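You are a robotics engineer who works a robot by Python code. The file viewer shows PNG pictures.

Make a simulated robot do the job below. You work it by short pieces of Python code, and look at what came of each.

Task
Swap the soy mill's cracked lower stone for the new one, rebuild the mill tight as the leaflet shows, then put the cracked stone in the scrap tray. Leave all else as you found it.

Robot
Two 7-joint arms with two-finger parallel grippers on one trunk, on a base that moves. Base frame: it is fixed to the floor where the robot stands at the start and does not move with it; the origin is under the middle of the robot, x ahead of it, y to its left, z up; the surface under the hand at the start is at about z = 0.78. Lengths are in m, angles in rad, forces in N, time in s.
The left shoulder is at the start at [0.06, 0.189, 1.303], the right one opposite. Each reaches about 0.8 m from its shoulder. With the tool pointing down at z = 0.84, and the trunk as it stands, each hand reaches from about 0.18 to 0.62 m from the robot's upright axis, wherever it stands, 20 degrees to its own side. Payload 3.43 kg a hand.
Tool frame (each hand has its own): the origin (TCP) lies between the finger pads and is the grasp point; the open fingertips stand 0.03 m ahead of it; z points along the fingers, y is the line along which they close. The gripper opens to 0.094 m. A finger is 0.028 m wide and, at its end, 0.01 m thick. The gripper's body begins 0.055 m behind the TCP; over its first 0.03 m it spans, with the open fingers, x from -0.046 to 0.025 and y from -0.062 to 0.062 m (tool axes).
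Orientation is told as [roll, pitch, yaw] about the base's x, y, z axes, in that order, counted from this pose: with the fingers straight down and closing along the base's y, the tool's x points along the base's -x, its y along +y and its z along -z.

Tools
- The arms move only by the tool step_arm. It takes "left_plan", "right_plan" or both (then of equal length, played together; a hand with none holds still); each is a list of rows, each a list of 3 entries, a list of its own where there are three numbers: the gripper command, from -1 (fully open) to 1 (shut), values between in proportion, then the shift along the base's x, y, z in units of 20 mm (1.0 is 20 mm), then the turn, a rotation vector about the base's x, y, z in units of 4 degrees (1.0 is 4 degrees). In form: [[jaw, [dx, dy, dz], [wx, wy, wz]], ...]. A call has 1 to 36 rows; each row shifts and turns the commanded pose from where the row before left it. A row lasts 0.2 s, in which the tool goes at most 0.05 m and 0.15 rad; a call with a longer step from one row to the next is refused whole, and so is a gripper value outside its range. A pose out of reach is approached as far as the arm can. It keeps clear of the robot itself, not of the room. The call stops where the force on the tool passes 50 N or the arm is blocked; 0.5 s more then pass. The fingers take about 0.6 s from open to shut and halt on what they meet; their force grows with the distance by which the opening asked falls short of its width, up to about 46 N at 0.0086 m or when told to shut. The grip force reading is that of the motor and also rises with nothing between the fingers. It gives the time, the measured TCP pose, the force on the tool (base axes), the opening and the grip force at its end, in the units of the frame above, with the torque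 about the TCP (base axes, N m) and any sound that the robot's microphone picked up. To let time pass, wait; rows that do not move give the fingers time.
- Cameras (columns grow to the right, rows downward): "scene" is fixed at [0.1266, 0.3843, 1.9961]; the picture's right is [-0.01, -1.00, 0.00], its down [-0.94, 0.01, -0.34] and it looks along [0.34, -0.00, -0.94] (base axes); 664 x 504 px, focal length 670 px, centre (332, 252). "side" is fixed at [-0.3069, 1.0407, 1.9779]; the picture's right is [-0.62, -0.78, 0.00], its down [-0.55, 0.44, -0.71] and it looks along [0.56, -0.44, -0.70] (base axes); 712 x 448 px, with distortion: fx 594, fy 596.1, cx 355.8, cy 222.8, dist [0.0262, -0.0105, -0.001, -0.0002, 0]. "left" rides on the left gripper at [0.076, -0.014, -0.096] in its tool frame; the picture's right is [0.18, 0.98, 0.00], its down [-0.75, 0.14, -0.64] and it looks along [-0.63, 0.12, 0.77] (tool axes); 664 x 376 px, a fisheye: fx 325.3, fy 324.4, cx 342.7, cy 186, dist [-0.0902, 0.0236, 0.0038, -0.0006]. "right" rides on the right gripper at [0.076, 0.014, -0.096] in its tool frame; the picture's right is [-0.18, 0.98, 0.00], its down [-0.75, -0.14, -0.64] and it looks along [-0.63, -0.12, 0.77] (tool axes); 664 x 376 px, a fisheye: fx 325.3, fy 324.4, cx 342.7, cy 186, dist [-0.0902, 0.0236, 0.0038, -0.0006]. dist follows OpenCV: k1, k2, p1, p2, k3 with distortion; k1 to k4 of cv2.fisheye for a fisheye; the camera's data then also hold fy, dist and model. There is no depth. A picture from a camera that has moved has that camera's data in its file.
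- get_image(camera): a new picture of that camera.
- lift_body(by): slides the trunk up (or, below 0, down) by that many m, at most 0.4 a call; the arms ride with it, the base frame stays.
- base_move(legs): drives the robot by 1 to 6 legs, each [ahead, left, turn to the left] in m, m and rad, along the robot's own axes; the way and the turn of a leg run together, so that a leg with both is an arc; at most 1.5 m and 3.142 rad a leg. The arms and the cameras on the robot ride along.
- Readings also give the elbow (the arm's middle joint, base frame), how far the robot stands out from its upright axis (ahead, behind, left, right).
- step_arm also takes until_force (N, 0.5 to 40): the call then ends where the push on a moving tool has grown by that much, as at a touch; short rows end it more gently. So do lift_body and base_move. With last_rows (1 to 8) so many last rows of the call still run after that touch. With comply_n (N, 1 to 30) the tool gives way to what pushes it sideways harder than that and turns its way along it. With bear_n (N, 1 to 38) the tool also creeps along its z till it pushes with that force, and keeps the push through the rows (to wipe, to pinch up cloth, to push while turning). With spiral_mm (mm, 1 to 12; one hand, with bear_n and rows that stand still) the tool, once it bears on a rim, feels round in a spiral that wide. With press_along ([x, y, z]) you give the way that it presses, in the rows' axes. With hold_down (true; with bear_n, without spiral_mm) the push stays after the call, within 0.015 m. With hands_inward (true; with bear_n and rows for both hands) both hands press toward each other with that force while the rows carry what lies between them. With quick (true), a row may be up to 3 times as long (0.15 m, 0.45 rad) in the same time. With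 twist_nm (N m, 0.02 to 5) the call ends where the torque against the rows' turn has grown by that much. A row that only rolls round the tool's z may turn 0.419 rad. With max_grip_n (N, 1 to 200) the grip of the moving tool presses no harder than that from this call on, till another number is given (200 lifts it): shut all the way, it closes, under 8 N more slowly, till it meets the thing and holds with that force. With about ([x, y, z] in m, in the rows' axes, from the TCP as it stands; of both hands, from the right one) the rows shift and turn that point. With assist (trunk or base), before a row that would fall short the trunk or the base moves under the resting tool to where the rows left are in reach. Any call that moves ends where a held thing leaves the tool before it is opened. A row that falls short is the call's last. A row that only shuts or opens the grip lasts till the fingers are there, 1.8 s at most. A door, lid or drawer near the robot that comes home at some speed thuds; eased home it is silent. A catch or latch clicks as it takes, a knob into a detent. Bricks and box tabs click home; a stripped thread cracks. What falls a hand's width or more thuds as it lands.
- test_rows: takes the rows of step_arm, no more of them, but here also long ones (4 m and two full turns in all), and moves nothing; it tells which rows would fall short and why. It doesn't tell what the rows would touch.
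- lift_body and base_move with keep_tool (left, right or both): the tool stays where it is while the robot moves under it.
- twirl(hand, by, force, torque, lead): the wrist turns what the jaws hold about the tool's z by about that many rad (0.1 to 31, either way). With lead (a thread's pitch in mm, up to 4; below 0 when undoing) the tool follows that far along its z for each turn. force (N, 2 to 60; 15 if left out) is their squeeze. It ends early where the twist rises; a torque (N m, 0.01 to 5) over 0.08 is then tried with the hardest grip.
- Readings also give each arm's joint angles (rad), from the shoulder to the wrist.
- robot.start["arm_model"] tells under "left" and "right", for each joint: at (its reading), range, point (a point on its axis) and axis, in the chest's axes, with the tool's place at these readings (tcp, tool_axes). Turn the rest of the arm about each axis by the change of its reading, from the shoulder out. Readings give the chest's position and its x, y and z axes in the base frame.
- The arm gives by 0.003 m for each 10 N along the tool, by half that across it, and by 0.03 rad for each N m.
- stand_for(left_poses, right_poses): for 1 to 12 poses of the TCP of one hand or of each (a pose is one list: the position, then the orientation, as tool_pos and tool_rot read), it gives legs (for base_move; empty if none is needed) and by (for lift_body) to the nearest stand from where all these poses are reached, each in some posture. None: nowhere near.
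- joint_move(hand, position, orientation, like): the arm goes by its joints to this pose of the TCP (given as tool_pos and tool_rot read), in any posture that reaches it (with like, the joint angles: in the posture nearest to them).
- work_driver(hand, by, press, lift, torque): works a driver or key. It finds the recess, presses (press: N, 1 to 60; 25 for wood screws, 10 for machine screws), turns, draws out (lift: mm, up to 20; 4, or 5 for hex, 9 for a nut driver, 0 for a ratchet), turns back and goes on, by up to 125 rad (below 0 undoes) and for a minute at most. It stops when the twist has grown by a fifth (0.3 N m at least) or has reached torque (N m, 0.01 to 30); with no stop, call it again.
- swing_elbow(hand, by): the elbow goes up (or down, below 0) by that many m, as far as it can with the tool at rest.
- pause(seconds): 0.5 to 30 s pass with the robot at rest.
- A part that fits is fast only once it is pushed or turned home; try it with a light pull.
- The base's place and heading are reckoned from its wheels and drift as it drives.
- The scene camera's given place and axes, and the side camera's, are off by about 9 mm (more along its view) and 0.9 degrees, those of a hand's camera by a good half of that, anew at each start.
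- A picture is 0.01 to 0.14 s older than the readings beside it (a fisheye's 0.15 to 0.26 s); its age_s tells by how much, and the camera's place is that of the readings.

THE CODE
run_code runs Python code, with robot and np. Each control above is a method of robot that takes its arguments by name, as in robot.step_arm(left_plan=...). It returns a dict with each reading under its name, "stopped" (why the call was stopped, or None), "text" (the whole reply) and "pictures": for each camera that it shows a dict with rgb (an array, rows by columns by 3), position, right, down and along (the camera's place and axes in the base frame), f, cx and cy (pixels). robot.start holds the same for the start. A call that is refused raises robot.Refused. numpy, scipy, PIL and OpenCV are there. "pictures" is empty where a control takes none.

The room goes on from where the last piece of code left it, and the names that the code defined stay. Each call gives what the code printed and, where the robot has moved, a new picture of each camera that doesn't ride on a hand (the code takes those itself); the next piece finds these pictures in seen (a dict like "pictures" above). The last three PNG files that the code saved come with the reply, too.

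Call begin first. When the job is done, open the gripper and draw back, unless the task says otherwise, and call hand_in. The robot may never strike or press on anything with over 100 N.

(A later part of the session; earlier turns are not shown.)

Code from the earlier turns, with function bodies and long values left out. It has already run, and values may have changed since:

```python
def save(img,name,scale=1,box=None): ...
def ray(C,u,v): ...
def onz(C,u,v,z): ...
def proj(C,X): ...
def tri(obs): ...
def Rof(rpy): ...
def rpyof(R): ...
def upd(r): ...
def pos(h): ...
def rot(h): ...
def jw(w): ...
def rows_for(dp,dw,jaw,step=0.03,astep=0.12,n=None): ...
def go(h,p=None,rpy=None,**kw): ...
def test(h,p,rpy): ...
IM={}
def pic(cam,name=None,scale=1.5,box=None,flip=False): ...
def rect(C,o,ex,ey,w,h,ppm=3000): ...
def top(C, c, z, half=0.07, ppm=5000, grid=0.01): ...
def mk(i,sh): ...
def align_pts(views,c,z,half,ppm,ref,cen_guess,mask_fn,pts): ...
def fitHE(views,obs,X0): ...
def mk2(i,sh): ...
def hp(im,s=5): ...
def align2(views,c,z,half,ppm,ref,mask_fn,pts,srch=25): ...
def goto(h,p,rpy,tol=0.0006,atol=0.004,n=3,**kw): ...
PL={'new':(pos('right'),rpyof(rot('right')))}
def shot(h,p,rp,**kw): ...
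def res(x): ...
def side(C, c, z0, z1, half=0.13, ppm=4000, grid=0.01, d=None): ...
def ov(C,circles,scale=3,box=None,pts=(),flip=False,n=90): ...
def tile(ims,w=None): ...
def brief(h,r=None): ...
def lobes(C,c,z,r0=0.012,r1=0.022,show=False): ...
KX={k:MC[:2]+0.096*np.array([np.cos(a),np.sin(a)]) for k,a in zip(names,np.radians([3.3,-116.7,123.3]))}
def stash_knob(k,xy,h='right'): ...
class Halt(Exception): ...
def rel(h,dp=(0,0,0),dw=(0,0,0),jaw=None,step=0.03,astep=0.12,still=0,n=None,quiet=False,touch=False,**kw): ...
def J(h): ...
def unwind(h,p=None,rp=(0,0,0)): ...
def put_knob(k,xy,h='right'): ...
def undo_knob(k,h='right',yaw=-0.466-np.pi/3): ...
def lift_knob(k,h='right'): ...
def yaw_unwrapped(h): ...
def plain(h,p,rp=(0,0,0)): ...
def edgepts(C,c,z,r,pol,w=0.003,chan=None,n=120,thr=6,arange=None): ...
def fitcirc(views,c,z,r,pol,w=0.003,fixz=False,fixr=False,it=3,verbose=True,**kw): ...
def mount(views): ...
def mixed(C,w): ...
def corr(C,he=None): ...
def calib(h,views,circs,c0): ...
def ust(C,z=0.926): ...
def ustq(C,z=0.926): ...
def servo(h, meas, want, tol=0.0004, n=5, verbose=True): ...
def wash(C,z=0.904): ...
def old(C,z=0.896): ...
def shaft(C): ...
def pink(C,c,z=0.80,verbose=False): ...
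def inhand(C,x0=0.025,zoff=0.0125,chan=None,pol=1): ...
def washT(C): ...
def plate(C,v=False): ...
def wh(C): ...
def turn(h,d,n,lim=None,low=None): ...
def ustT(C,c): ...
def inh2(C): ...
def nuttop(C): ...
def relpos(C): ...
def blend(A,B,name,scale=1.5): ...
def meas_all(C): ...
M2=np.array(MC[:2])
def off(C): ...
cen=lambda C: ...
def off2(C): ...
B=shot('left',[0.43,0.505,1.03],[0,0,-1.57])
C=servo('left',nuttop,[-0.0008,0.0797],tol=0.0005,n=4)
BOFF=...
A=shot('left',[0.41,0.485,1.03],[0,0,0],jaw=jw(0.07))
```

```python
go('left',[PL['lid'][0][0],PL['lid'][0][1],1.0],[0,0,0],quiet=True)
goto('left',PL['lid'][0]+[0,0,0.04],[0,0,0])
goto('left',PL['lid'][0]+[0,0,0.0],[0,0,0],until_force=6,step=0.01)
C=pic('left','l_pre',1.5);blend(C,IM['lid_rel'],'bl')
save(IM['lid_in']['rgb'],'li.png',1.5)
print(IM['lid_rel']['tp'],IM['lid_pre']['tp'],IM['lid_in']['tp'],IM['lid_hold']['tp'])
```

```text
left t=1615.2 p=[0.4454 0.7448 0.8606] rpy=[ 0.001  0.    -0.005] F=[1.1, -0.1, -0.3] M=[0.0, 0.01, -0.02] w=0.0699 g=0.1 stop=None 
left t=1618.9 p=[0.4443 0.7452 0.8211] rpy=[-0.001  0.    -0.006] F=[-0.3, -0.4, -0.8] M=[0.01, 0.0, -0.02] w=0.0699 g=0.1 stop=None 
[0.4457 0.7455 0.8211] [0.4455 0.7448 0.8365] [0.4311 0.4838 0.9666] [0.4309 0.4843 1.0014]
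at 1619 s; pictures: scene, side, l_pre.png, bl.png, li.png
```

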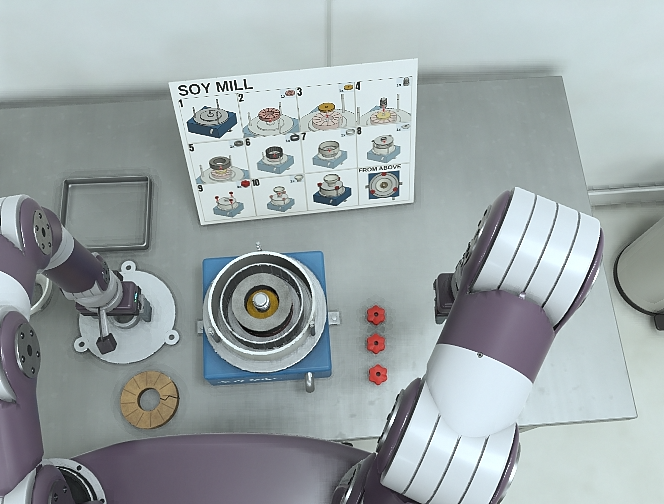

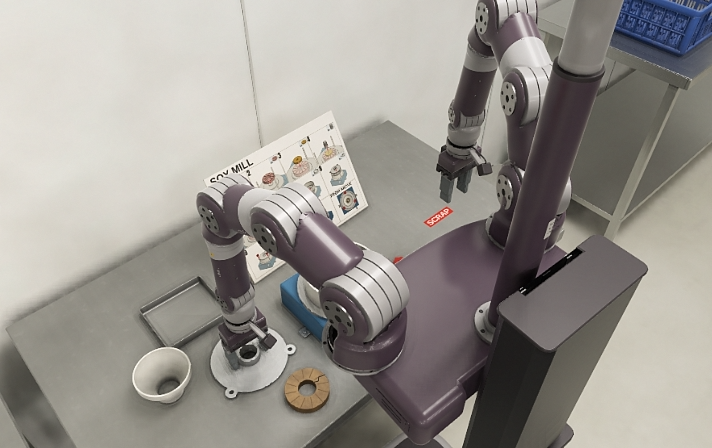

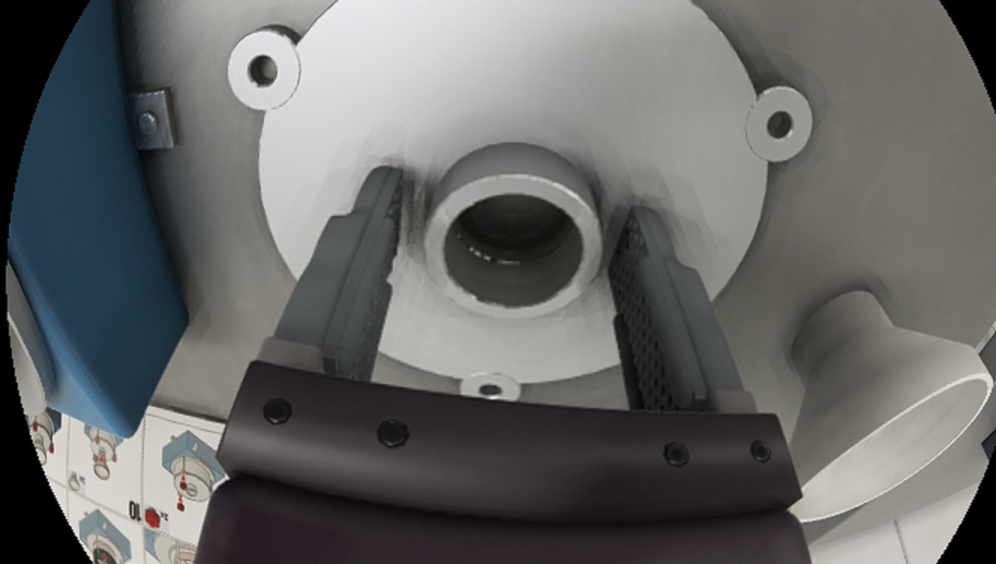

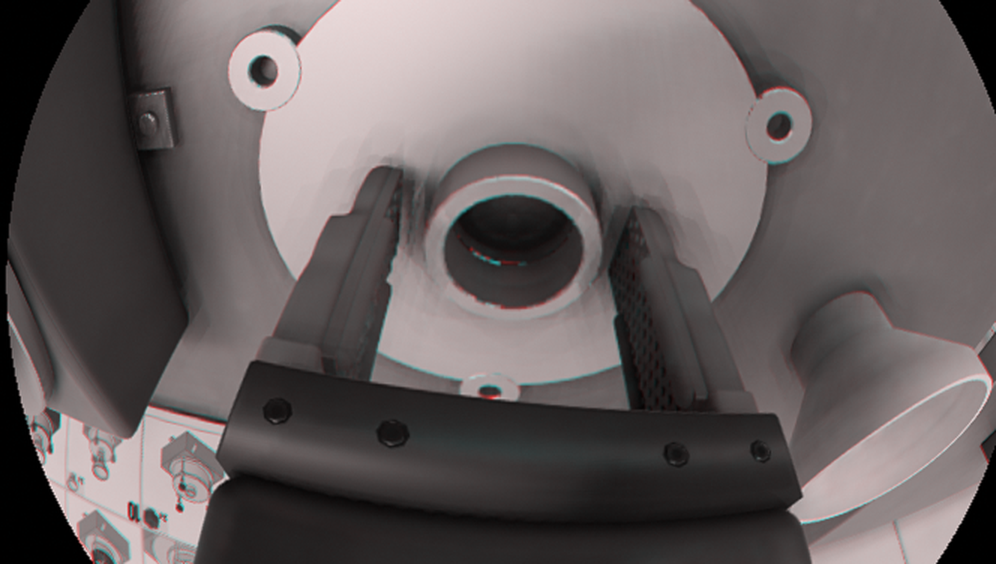

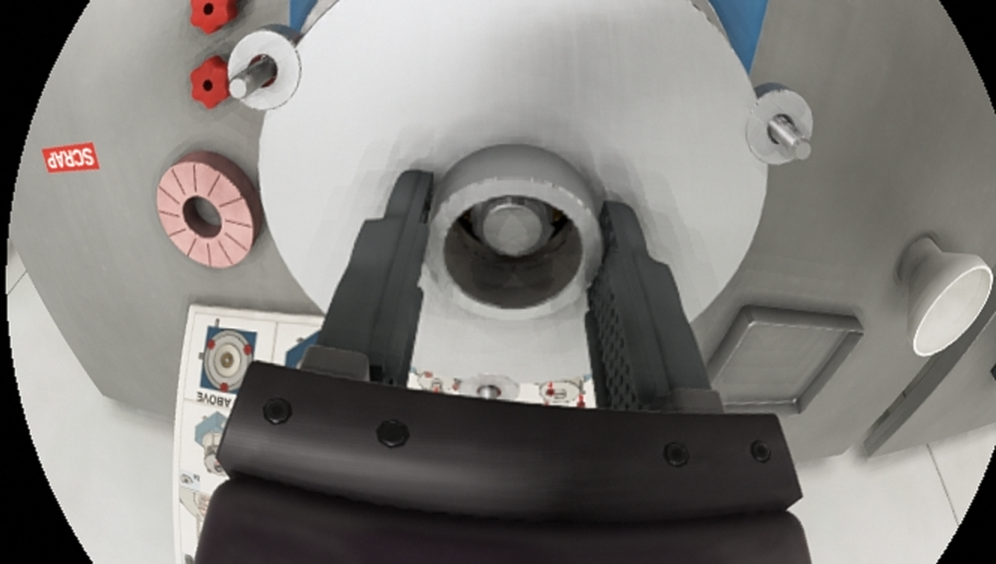

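```python
rel('left',jaw=1,still=6,max_grip_n=45)
rel('left',[0,0,0.03],step=0.01,still=2)
go('left',[0.4457,0.7455,1.02],[0,0,0],quiet=True,step=0.025)
goto('left',[0.4305,0.4842,1.02],[0,0,-0.004],step=0.02)
goto('left',[0.4305,0.4842,1.0014],[0,0,-0.004],until_force=4,step=0.01)
C=pic('left','l_over',1.5);blend(C,IM['lid_hold'],'bl');save(IM['lid_hold']['rgb'],'lh.png',1.5)
print(rpyof(IM['lid_hold']['tR']),rpyof(IM['lid_in']['tR']))
```

```text
left t=1620.6 p=[0.4438 0.745  0.8212] rpy=[ 0.001  0.004 -0.002] F=[-1.5, 0.2, 0.9] M=[0.36, 0.12, 0.06] w=0.0517 g=46.1 stop=None 
left t=1621.7 p=[0.4446 0.7449 0.8511] rpy=[ 0.001  0.004 -0.004] F=[0.0, 0.7, -4.8] M=[-0.01, 0.01, 0.01] w=0.0517 g=46.0 stop=None 
left t=1629.1 p=[0.4302 0.4856 1.021 ] rpy=[ 0.004  0.006 -0.006] F=[0.3, 0.8, -5.9] M=[0.0, 0.0, 0.02] w=0.0517 g=45.6 stop=None 
left t=1631.3 p=[0.4304 0.4844 1.0014] rpy=[-0.003 -0.001 -0.006] F=[-0.7, 0.2, -6.1] M=[-0.03, 0.0, -0.02] w=0.0517 g=46.1 stop=None 
[-0.    -0.003 -0.003] [ 0.    -0.003 -0.005]
at 1631 s; pictures: scene, side, l_over.png, bl.png, lh.png
```

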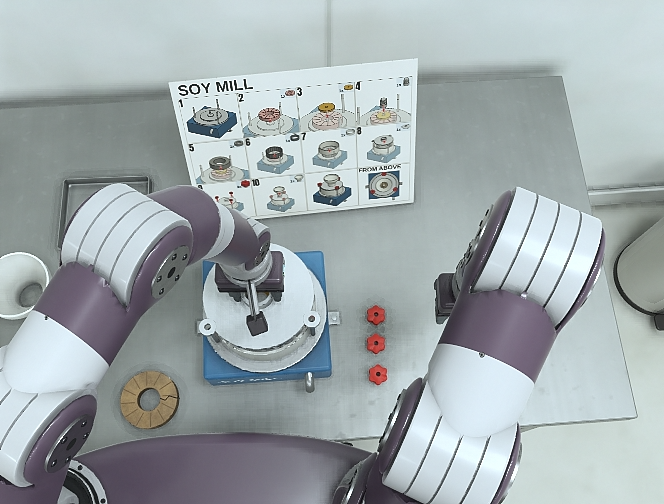

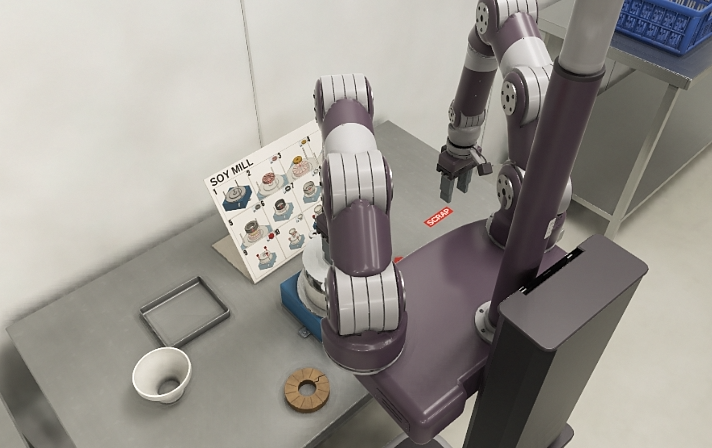

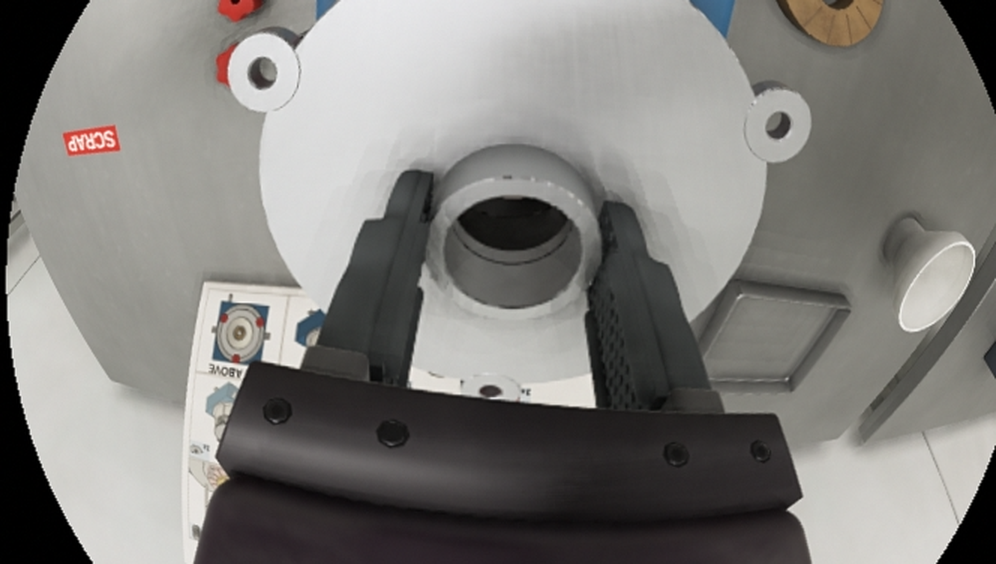

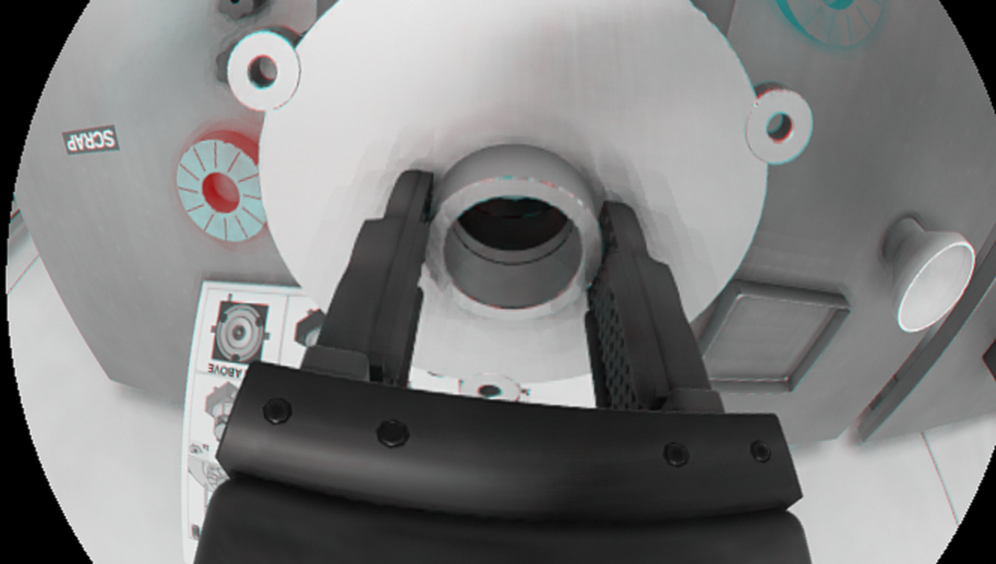

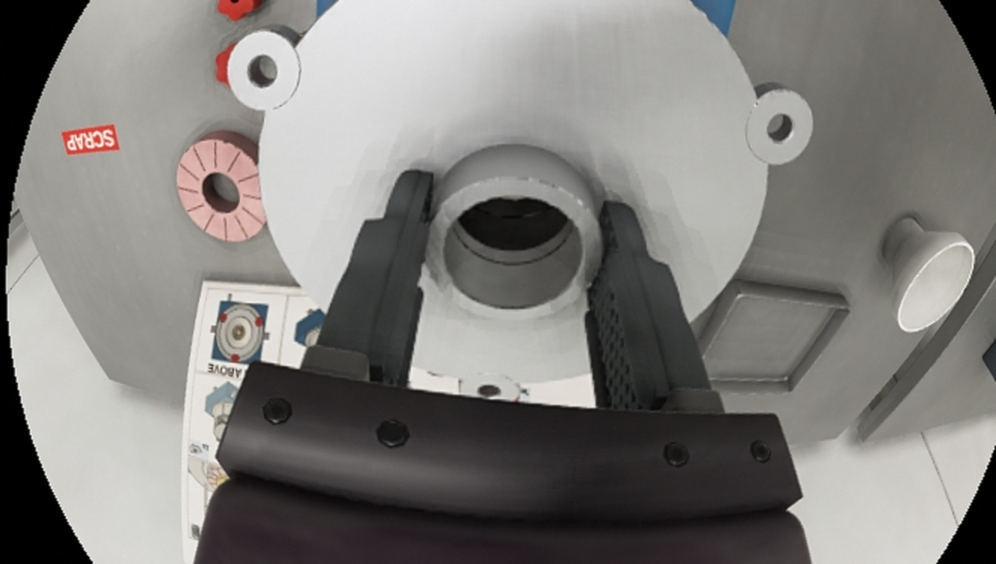

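```python
rel('left',[0,0,-0.008],[0,0,-0.003],step=0.004,until_force=4,still=1)
r=rel('left',[0,0,-0.030],step=0.002,until_force=4,touch=True,still=1)
C=pic('left','l_down',1.5);blend(C,IM['lid_in'],'bl')
```

```text
left t=1632.1 p=[0.4331 0.4824 0.9944] rpy=[-0.003 -0.001 -0.006] F=[0.7, 0.1, -6.1] M=[-0.02, 0.02, -0.01] w=0.0517 g=46.3 stop=None 
left t=1635.7 p=[0.4318 0.4843 0.9691] rpy=[-0.01   0.006 -0.007] F=[-0.7, 0.6, -6.0] M=[-0.02, -0.05, -0.06] w=0.0517 g=45.9 stop=stopped in row 15 (left hand): FORCE
at 1636 s; pictures: scene, side, l_down.png, bl.png
```

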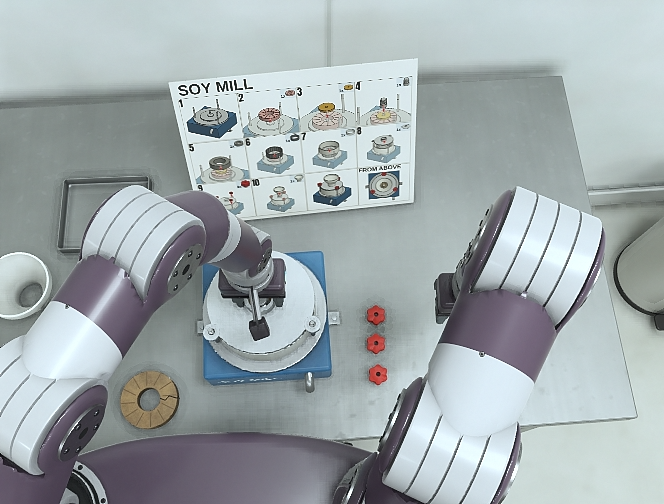

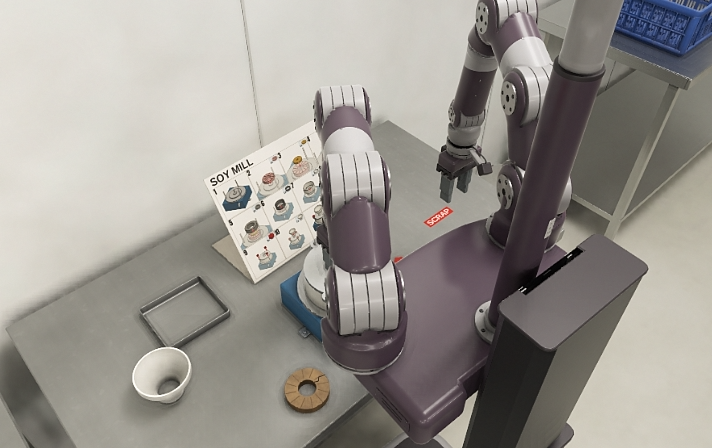

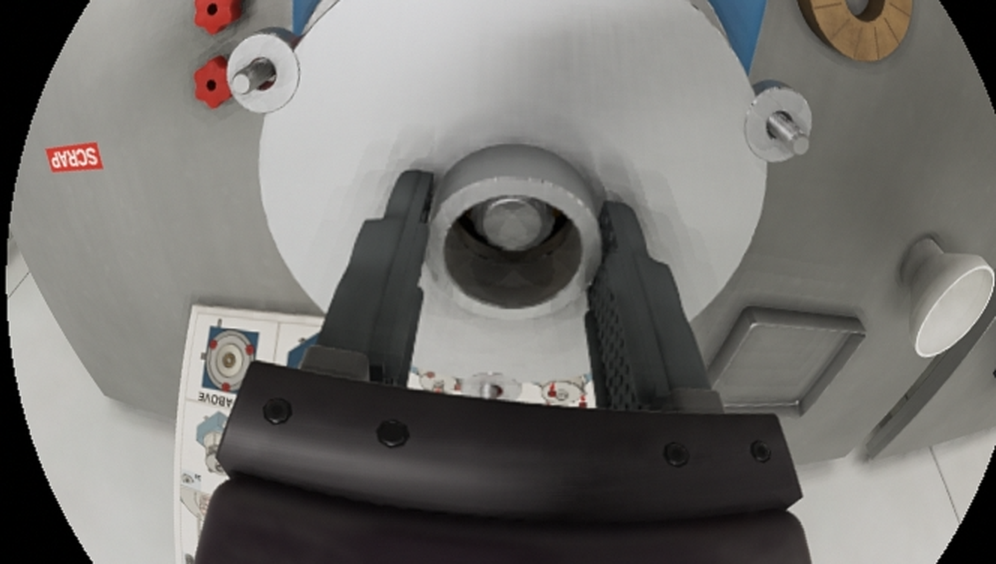

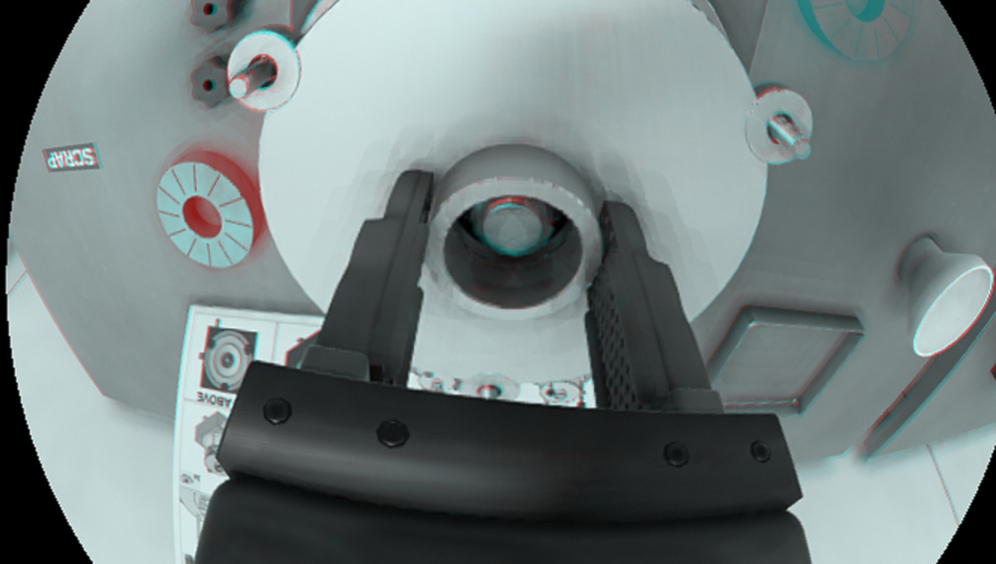

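```python
r=rel('left',[-0.0005,0,0],[0.005,-0.004,-0.002],still=2)
r=rel('left',[0,0,-0.006],step=0.001,until_force=9,touch=True,still=2)
C=pic('left','l_down',1.5);blend(C,IM['lid_in'],'bl')
if pos('left')[2]<0.9685:
    rel('left',jaw=1,still=4,max_grip_n=5)
    rel('left',jaw=jw(0.07),still=4)
    C=pic('left','l_rel',1.5)
    rel('left',[0,0,0.06],step=0.01,until_force=5)
```

```text
left t=1636.4 p=[0.4302 0.4842 0.968 ] rpy=[-0.002 -0.003 -0.016] F=[0.9, 0.4, -3.2] M=[-0.22, 0.07, 0.07] w=0.0517 g=45.4 stop=None 
left t=1638.0 p=[0.431  0.4838 0.9654] rpy=[ 0.002 -0.006 -0.019] F=[0.7, 0.4, -4.6] M=[0.11, 0.02, 0.03] w=0.0517 g=45.8 stop=stopped in row 6 (left hand): FORCE 
left t=1639.1 p=[0.4303 0.4834 0.9675] rpy=[ 0.001 -0.003 -0.009] F=[-1.0, 0.5, -3.0] M=[-0.09, 0.07, -0.07] w=0.0518 g=6.0 stop=None 
left t=1640.5 p=[0.4304 0.4834 0.9671] rpy=[ 0.003 -0.003 -0.009] F=[0.7, -0.7, 0.9] M=[0.0, -0.03, 0.04] w=0.07 g=0.1 stop=None 
left t=1643.3 p=[0.4321 0.4841 1.025 ] rpy=[ 0.003 -0.003 -0.009] F=[-0.4, 0.3, -0.1] M=[0.0, 0.0, 0.01] w=0.07 g=0.0 stop=None
at 1643 s; pictures: scene, side, l_down.png, bl.png, l_rel.png
```

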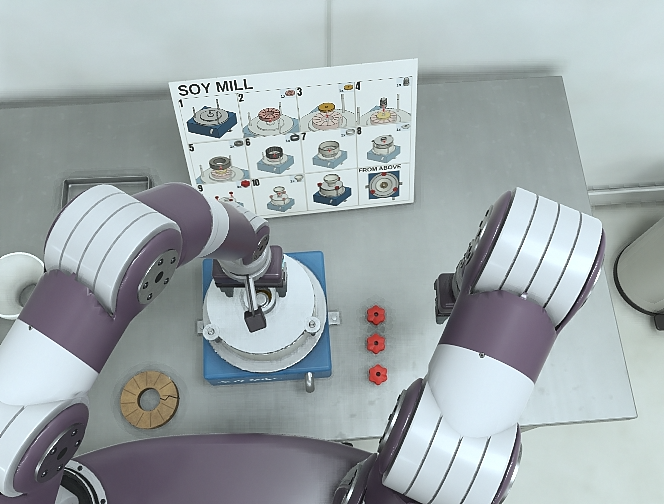

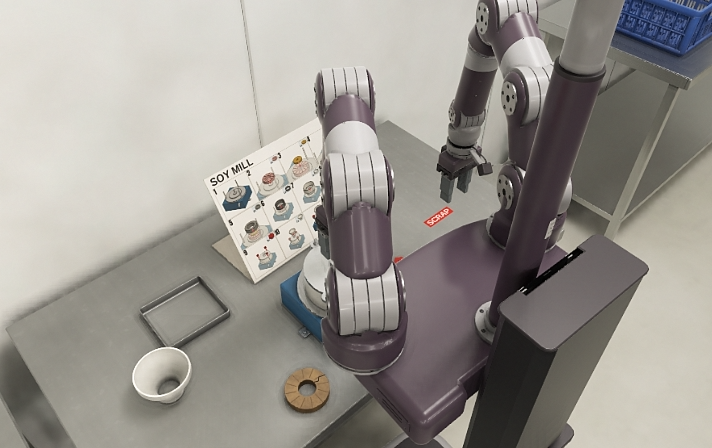

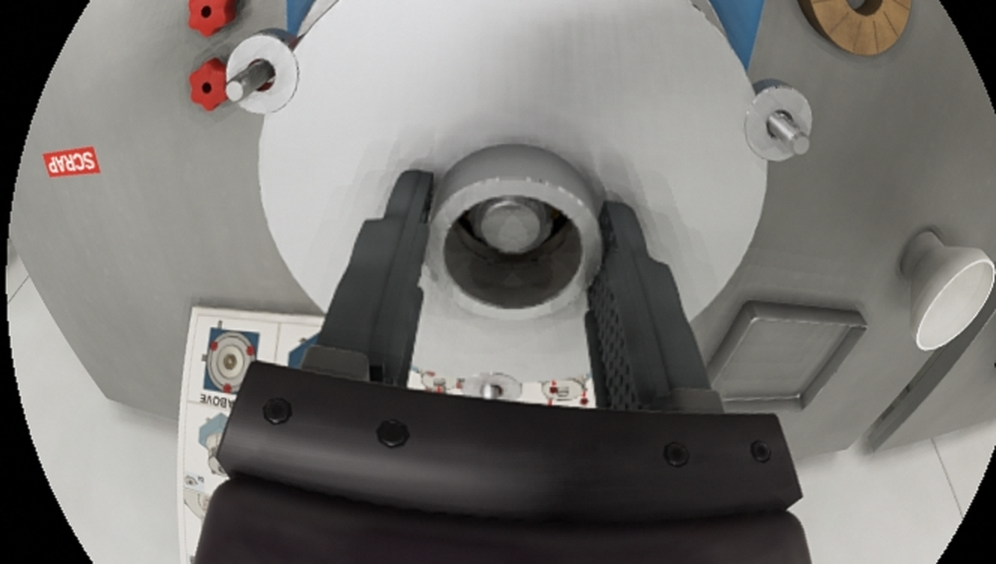

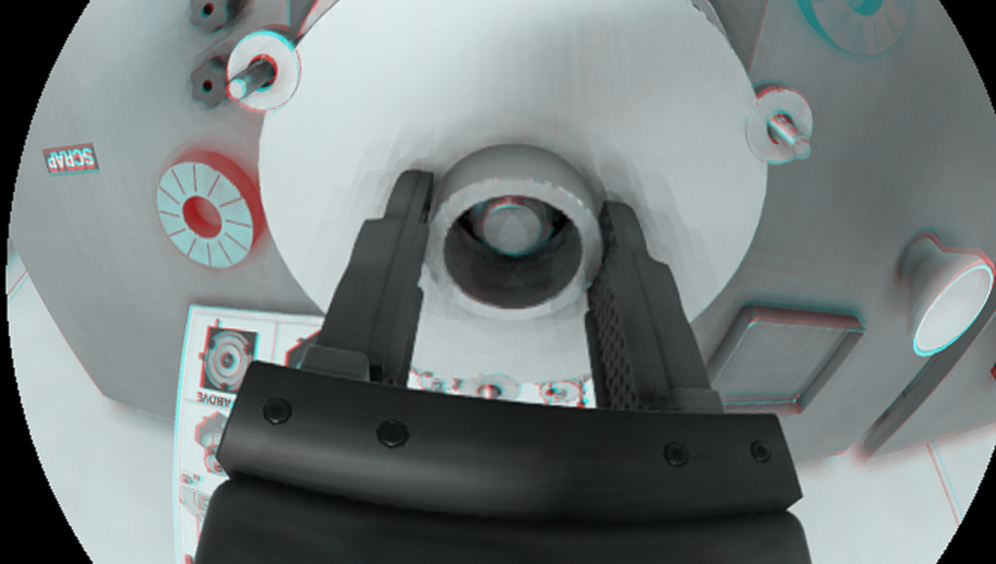

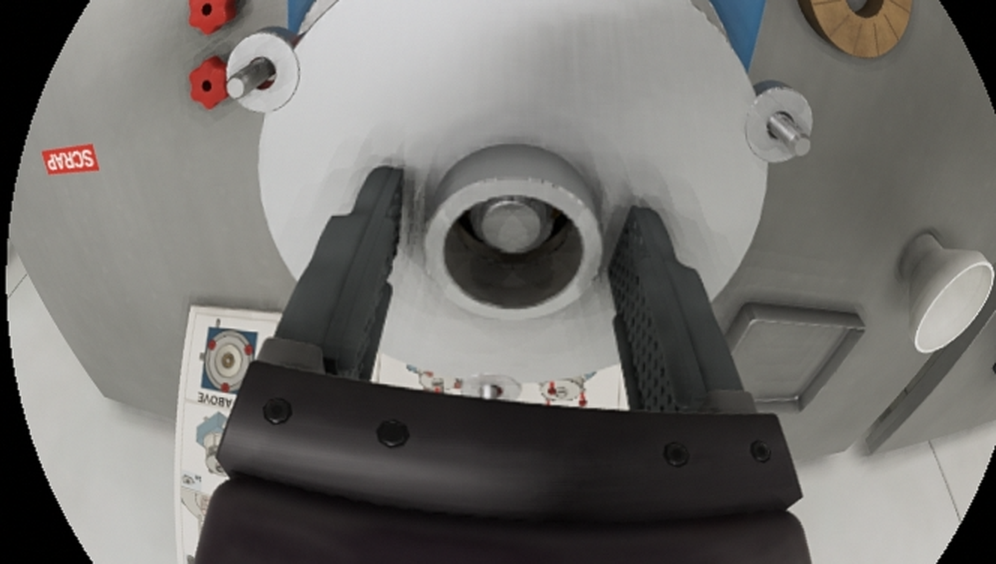

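```python
def lidm(C):
    a=fitcirc([C],M2,0.934,0.09,-1,fixr=True,verbose=False);b=fitcirc([C],M2,0.955,0.020,1,w=0.002,fixz=True,verbose=False);print('lid',a,'collar',b)
C=shot('left',[0.41,0.485,1.04],[0,0,0],jaw=-1);lidm(C);save(C['rgb'],'A.png',1.5)
lidm(IM['lidA']);lidm(IM['lidB'])
go('left',[0.42,0.93,1.08],[0,0,0],jaw=jw(0.024),quiet=True)
print(KX)
goto('right',PL['kF'][0]+[0,0,0.05],[0,0,0],jaw=jw(0.046));print(J('right'))
pic('right','k_pre',1.5);save(IM['kF_off']['rgb'],'kfo.png',1.5)
```

```text
lid [0.4309 0.4848 0.9335 0.09  ] collar [0.4311 0.485  0.955  0.0205]
lid [0.4317 0.4839 0.9311 0.09  ] collar [0.4305 0.4841 0.955  0.0202]
lid [0.4297 0.4831 0.9313 0.09  ] collar [0.4299 0.4839 0.955  0.0203]
{'F': array([0.5259, 0.4884]), 'R': array([0.387 , 0.3972]), 'L': array([0.3774, 0.5632])}
right t=1652.0 p=[0.3841 0.2856 0.8643] rpy=[-0.004  0.    -0.004] F=[0.5, 0.7, -0.4] M=[-0.02, 0.01, -0.03] w=0.0458 g=0.1 stop=None 
[ 0.08   0.956  0.744  1.585  0.014 -0.145 -0.089]
at 1652 s; pictures: scene, side, A.png, k_pre.png, kfo.png
```

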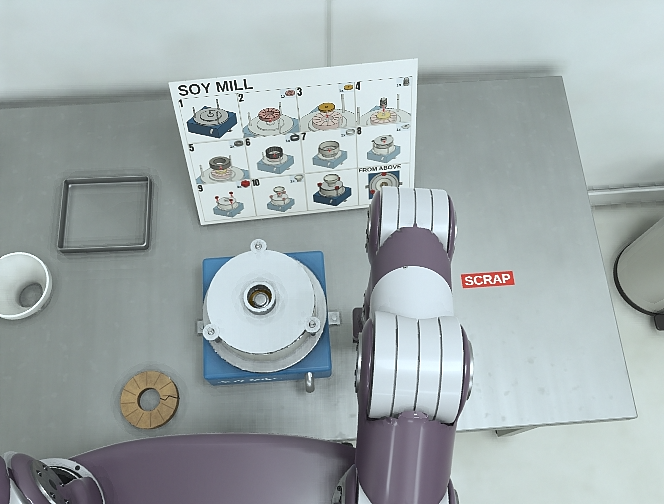

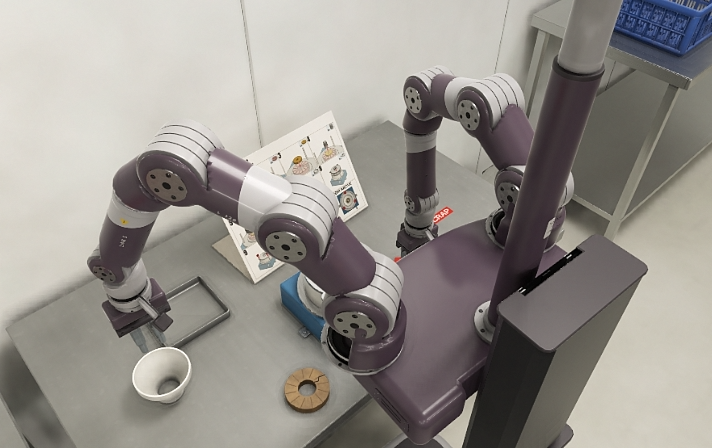

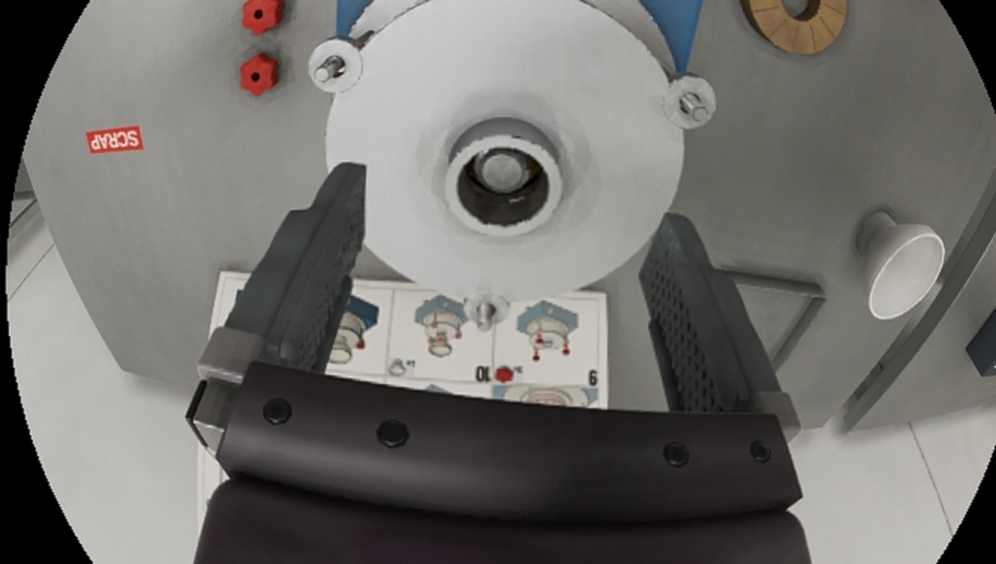

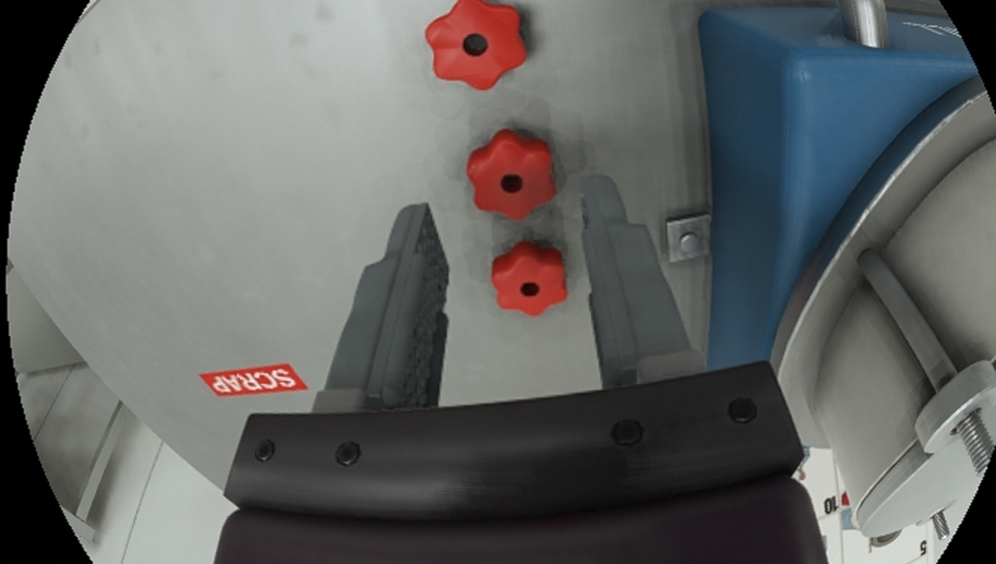

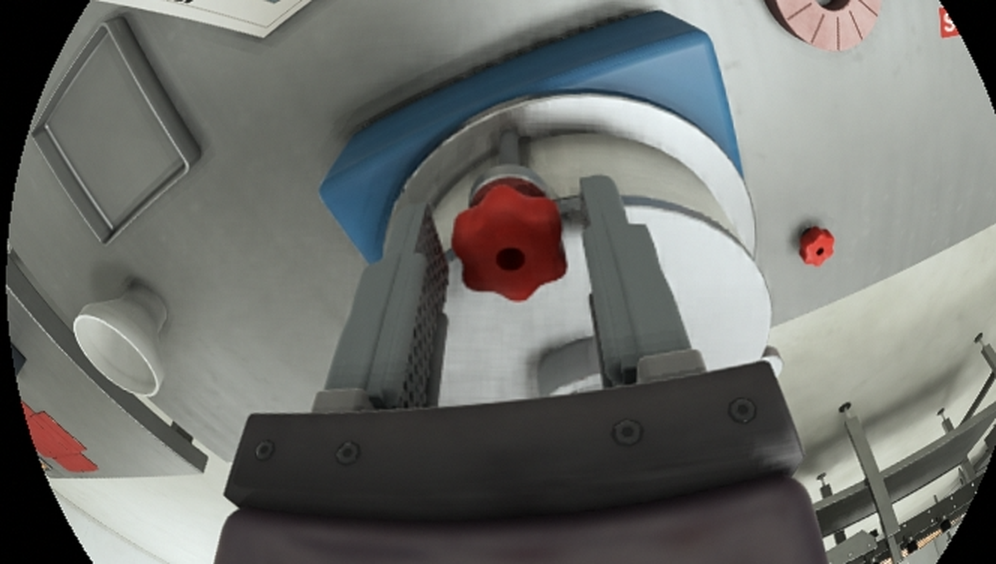

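```python
def kbore(C,c,z,fixz=True,w=0.002):
    return fitcirc([C],c,z,0.0042,1,w=w,fixz=fixz,verbose=False,chan=[1,0,0],thr=5)
C=IM['k_pre']
for k in 'RFL':
    x=kbore(C,PL['k'+k][0][:2],0.801,w=0.003);print(k,x,lobes(C,x[:2],0.799))
def pick_knob(k,h='right'):
    p=PL['k'+k][0].copy();p[2]=0.8145
    goto(h,p+[0,0,0.025],[0,0,0],jaw=jw(0.046),quiet=True)
    f=lambda C:kbore(C,p[:2],0.801,w=0.003)[:2]
    C=pic(h);x=f(C);print('knob at',x,lobes(C,x,0.799))
    goto(h,[x[0],x[1],0.8150],[0,0,0],until_force=4,step=0.01)
    C=servo(h,f,[0,0],tol=0.0005,n=3)
    rel(h,jaw=1,still=6,max_grip_n=20)
    rel(h,[0,0,0.03],step=0.01,still=1,quiet=True)
    C=pic(h,'k'+k+'_hold2',1.5)
    x=kbore(C,C['tp'][:2],C['tp'][2]-0.014,w=0.003);print('in hand',x[:3]-C['tp'],x[3],lobes(C,x[:2],C['tp'][2]-0.016))
pick_knob('F')
C=IM['kR_hold'];x=kbore(C,C['tp'][:2],C['tp'][2]-0.014,w=0.003);print('old in hand',x[:3]-C['tp'],x[3])
```

```text
R [0.3296 0.2835 0.801  0.0043] (np.float64(0.001455379153516717), np.float64(0.017079166666666677), np.float64(0.0014172230621763125))
F [0.3868 0.2856 0.801  0.0042] (np.float64(-0.006244551143983489), np.float64(0.017805555555555568), np.float64(0.0013303662973610329))
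L [0.4413 0.2838 0.801  0.0042] (np.float64(0.024395611127264485), np.float64(0.018713888888888898), np.float64(0.0008168615067962757))
knob at [0.3857 0.2867] (np.float64(-0.005219107062632858), np.float64(0.01777083333333334), np.float64(0.0012446389304138312))
right t=1657.5 p=[0.3859 0.286  0.8167] rpy=[ 0.     0.002 -0.001] F=[0.2, -1.4, 0.2] M=[-0.01, 0.01, -0.02] w=0.0458 g=0.0 stop=None 
servo err [-1.8 -0.9] z 0.8167
servo err [4.2 1.7] z 0.8174
servo err [-1.4 -0.3] z 0.8164
right t=1662.4 p=[0.3869 0.2863 0.8175] rpy=[-0.003  0.001 -0.003] F=[-0.2, -1.0, 2.3] M=[0.02, 0.01, -0.02] w=0.03 g=17.0 stop=None 
in hand [-0.0002 -0.0001 -0.014 ] 0.004307314337148626 (np.float64(0.08535631151479937), np.float64(0.01673472222222223), np.float64(0.00046182112810536275))
old in hand [ 0.0015 -0.0016 -0.014 ] 0.004276764419973752
at 1663 s; pictures: scene, side, kF_hold2.png
```

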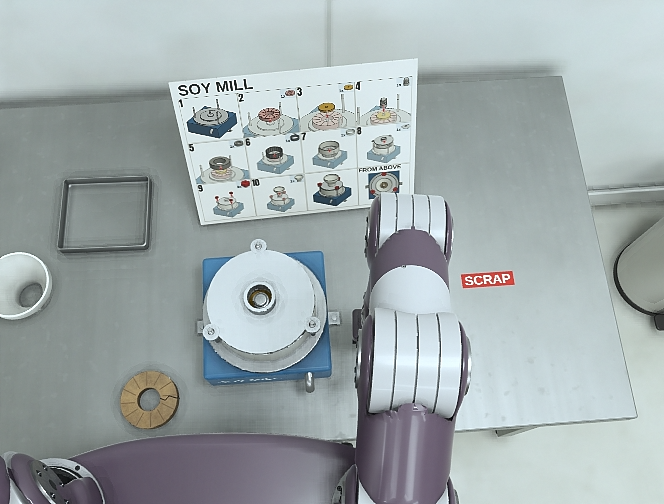

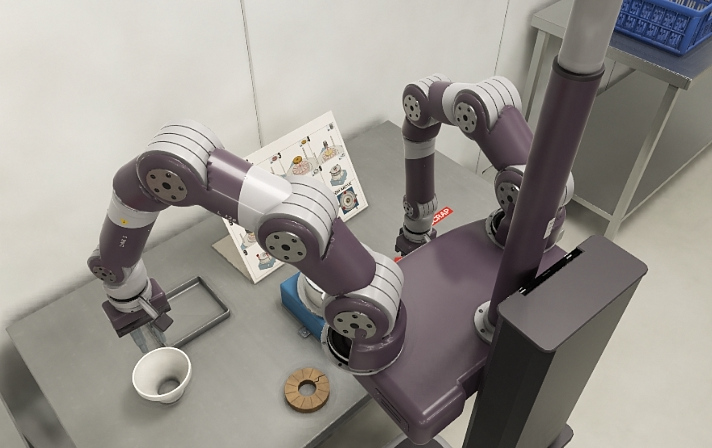

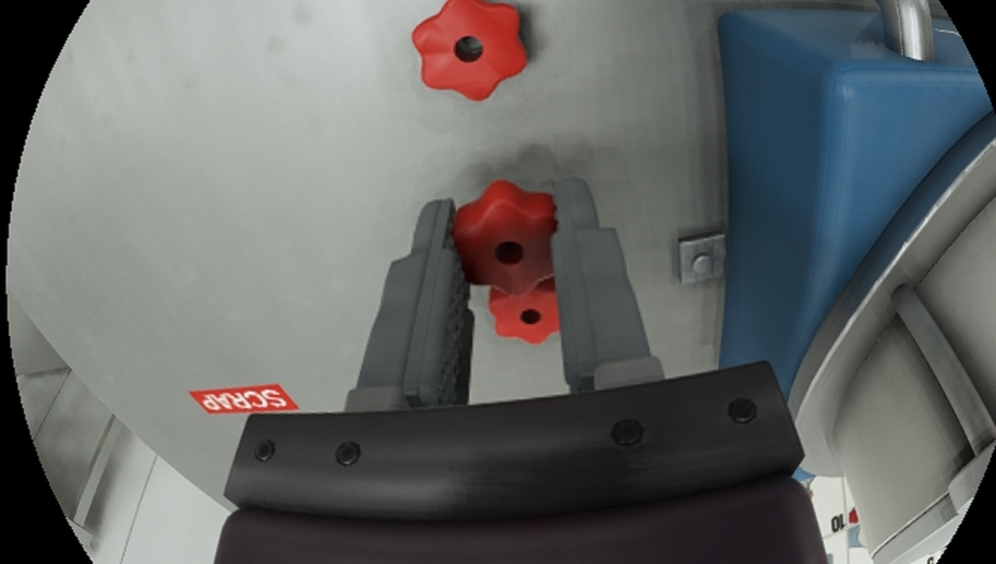

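```python
V=[IM['k_pre'],shot('right',[0.48,0.28,0.88],[0,0,0]),shot('right',[0.38,0.25,0.87],[0,0,0]),shot('right',[0.44,0.25,0.88],[0,0,0])]
x=fitcirc(V,[0.4413,0.2838],0.801,0.0042,1,w=0.003,chan=[1,0,0],thr=5)
KH=x[2]-0.78
for dz in (-0.014,-0.016,-0.018):
    C=IM['kF_hold2'];x=kbore(C,C['tp'][:2],C['tp'][2]+dz,w=0.003);print('in hand',x[:3]-C['tp'],x[3])
go('right',[0.44,0.25,1.02],[0,0,0],quiet=True)
go('right',[*KX['F'],1.02],[0,0,0],quiet=True)
goto('right',[*KX['F'],0.995],[0,0,0],until_force=4)
print(J('right'))
pic('right','kF_over',2.0)
```

```text
circle [0.4372 0.2846 0.8057 0.0041] n [120, 120, 120] mad 0.22
in hand [-0.0002 -0.0001 -0.014 ] 0.004307314337148626
in hand [ 0.0012 -0.0004 -0.016 ] 0.0043822470203669
in hand [ 0.0027 -0.0007 -0.018 ] 0.004453857253202798
right t=1675.3 p=[0.5259 0.4893 0.9945] rpy=[ 0.003  0.003 -0.001] F=[0.4, 0.2, -0.7] M=[0.0, 0.02, -0.03] w=0.03 g=16.8 stop=None 
[-0.4    1.098 -0.026  1.573  0.009  0.496  0.394]
at 1675 s; pictures: scene, side, kF_over.png
```

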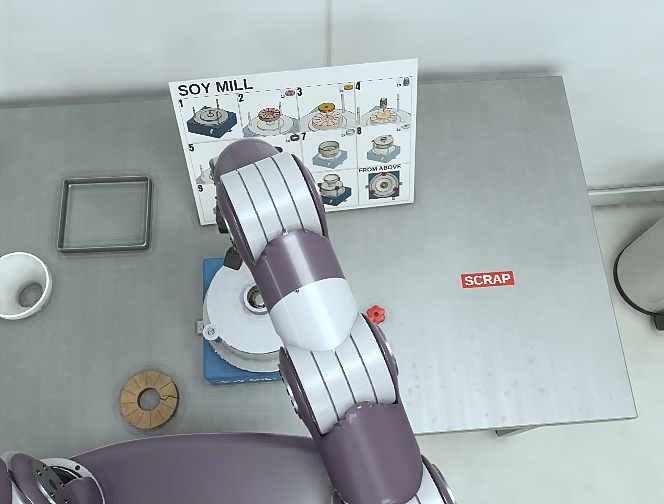

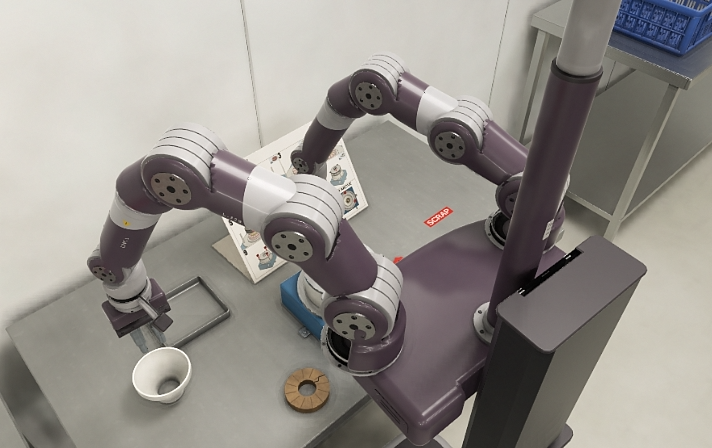

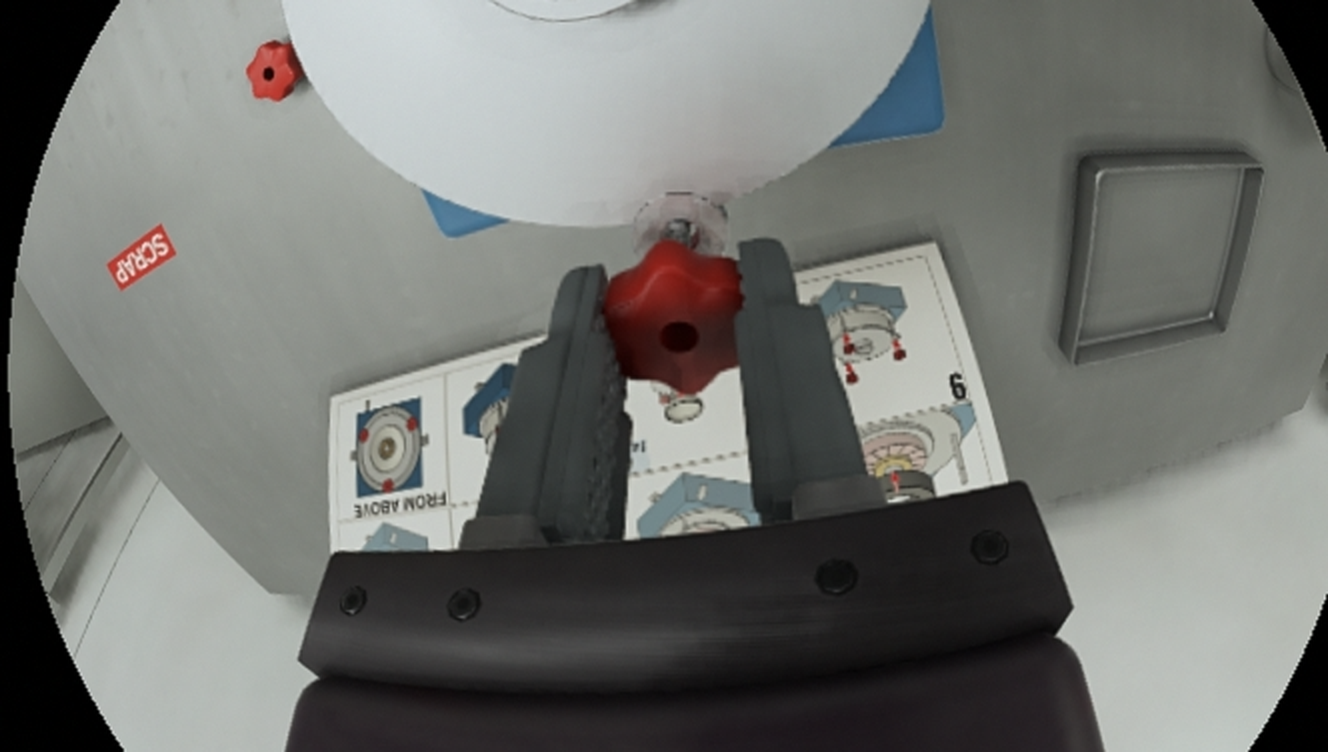

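```python
def ear(C,k,z=0.936):
    return fitcirc([C],KX[k],z,0.0125,0,w=0.003,fixz=True,verbose=False,thr=3)
print(ear(IM['kF_over'],'F'))
goto('right',[KX['F'][0]+0.0018,KX['F'][1]+0.0003,0.992],[0,0,0],until_force=4)
r=rel('right',[0,0,-0.018],step=0.001,until_force=2.5,touch=True,still=1)
pic('right','kF_on',2.0)
```

```text
[0.5281 0.4876 0.936  0.0108]
right t=1677.6 p=[0.5278 0.4872 0.9897] rpy=[ 0.    -0.001  0.   ] F=[-0.2, 0.3, 0.4] M=[0.0, 0.02, -0.01] w=0.03 g=16.4 stop=None 
right t=1679.4 p=[0.5275 0.4883 0.9865] rpy=[ 0.    -0.001  0.   ] F=[0.8, 0.2, 0.4] M=[-0.02, 0.0, 0.01] w=0.03 g=16.7 stop=stopped in row 7 (right hand): FORCE
at 1679 s; pictures: scene, side, kF_on.png
```

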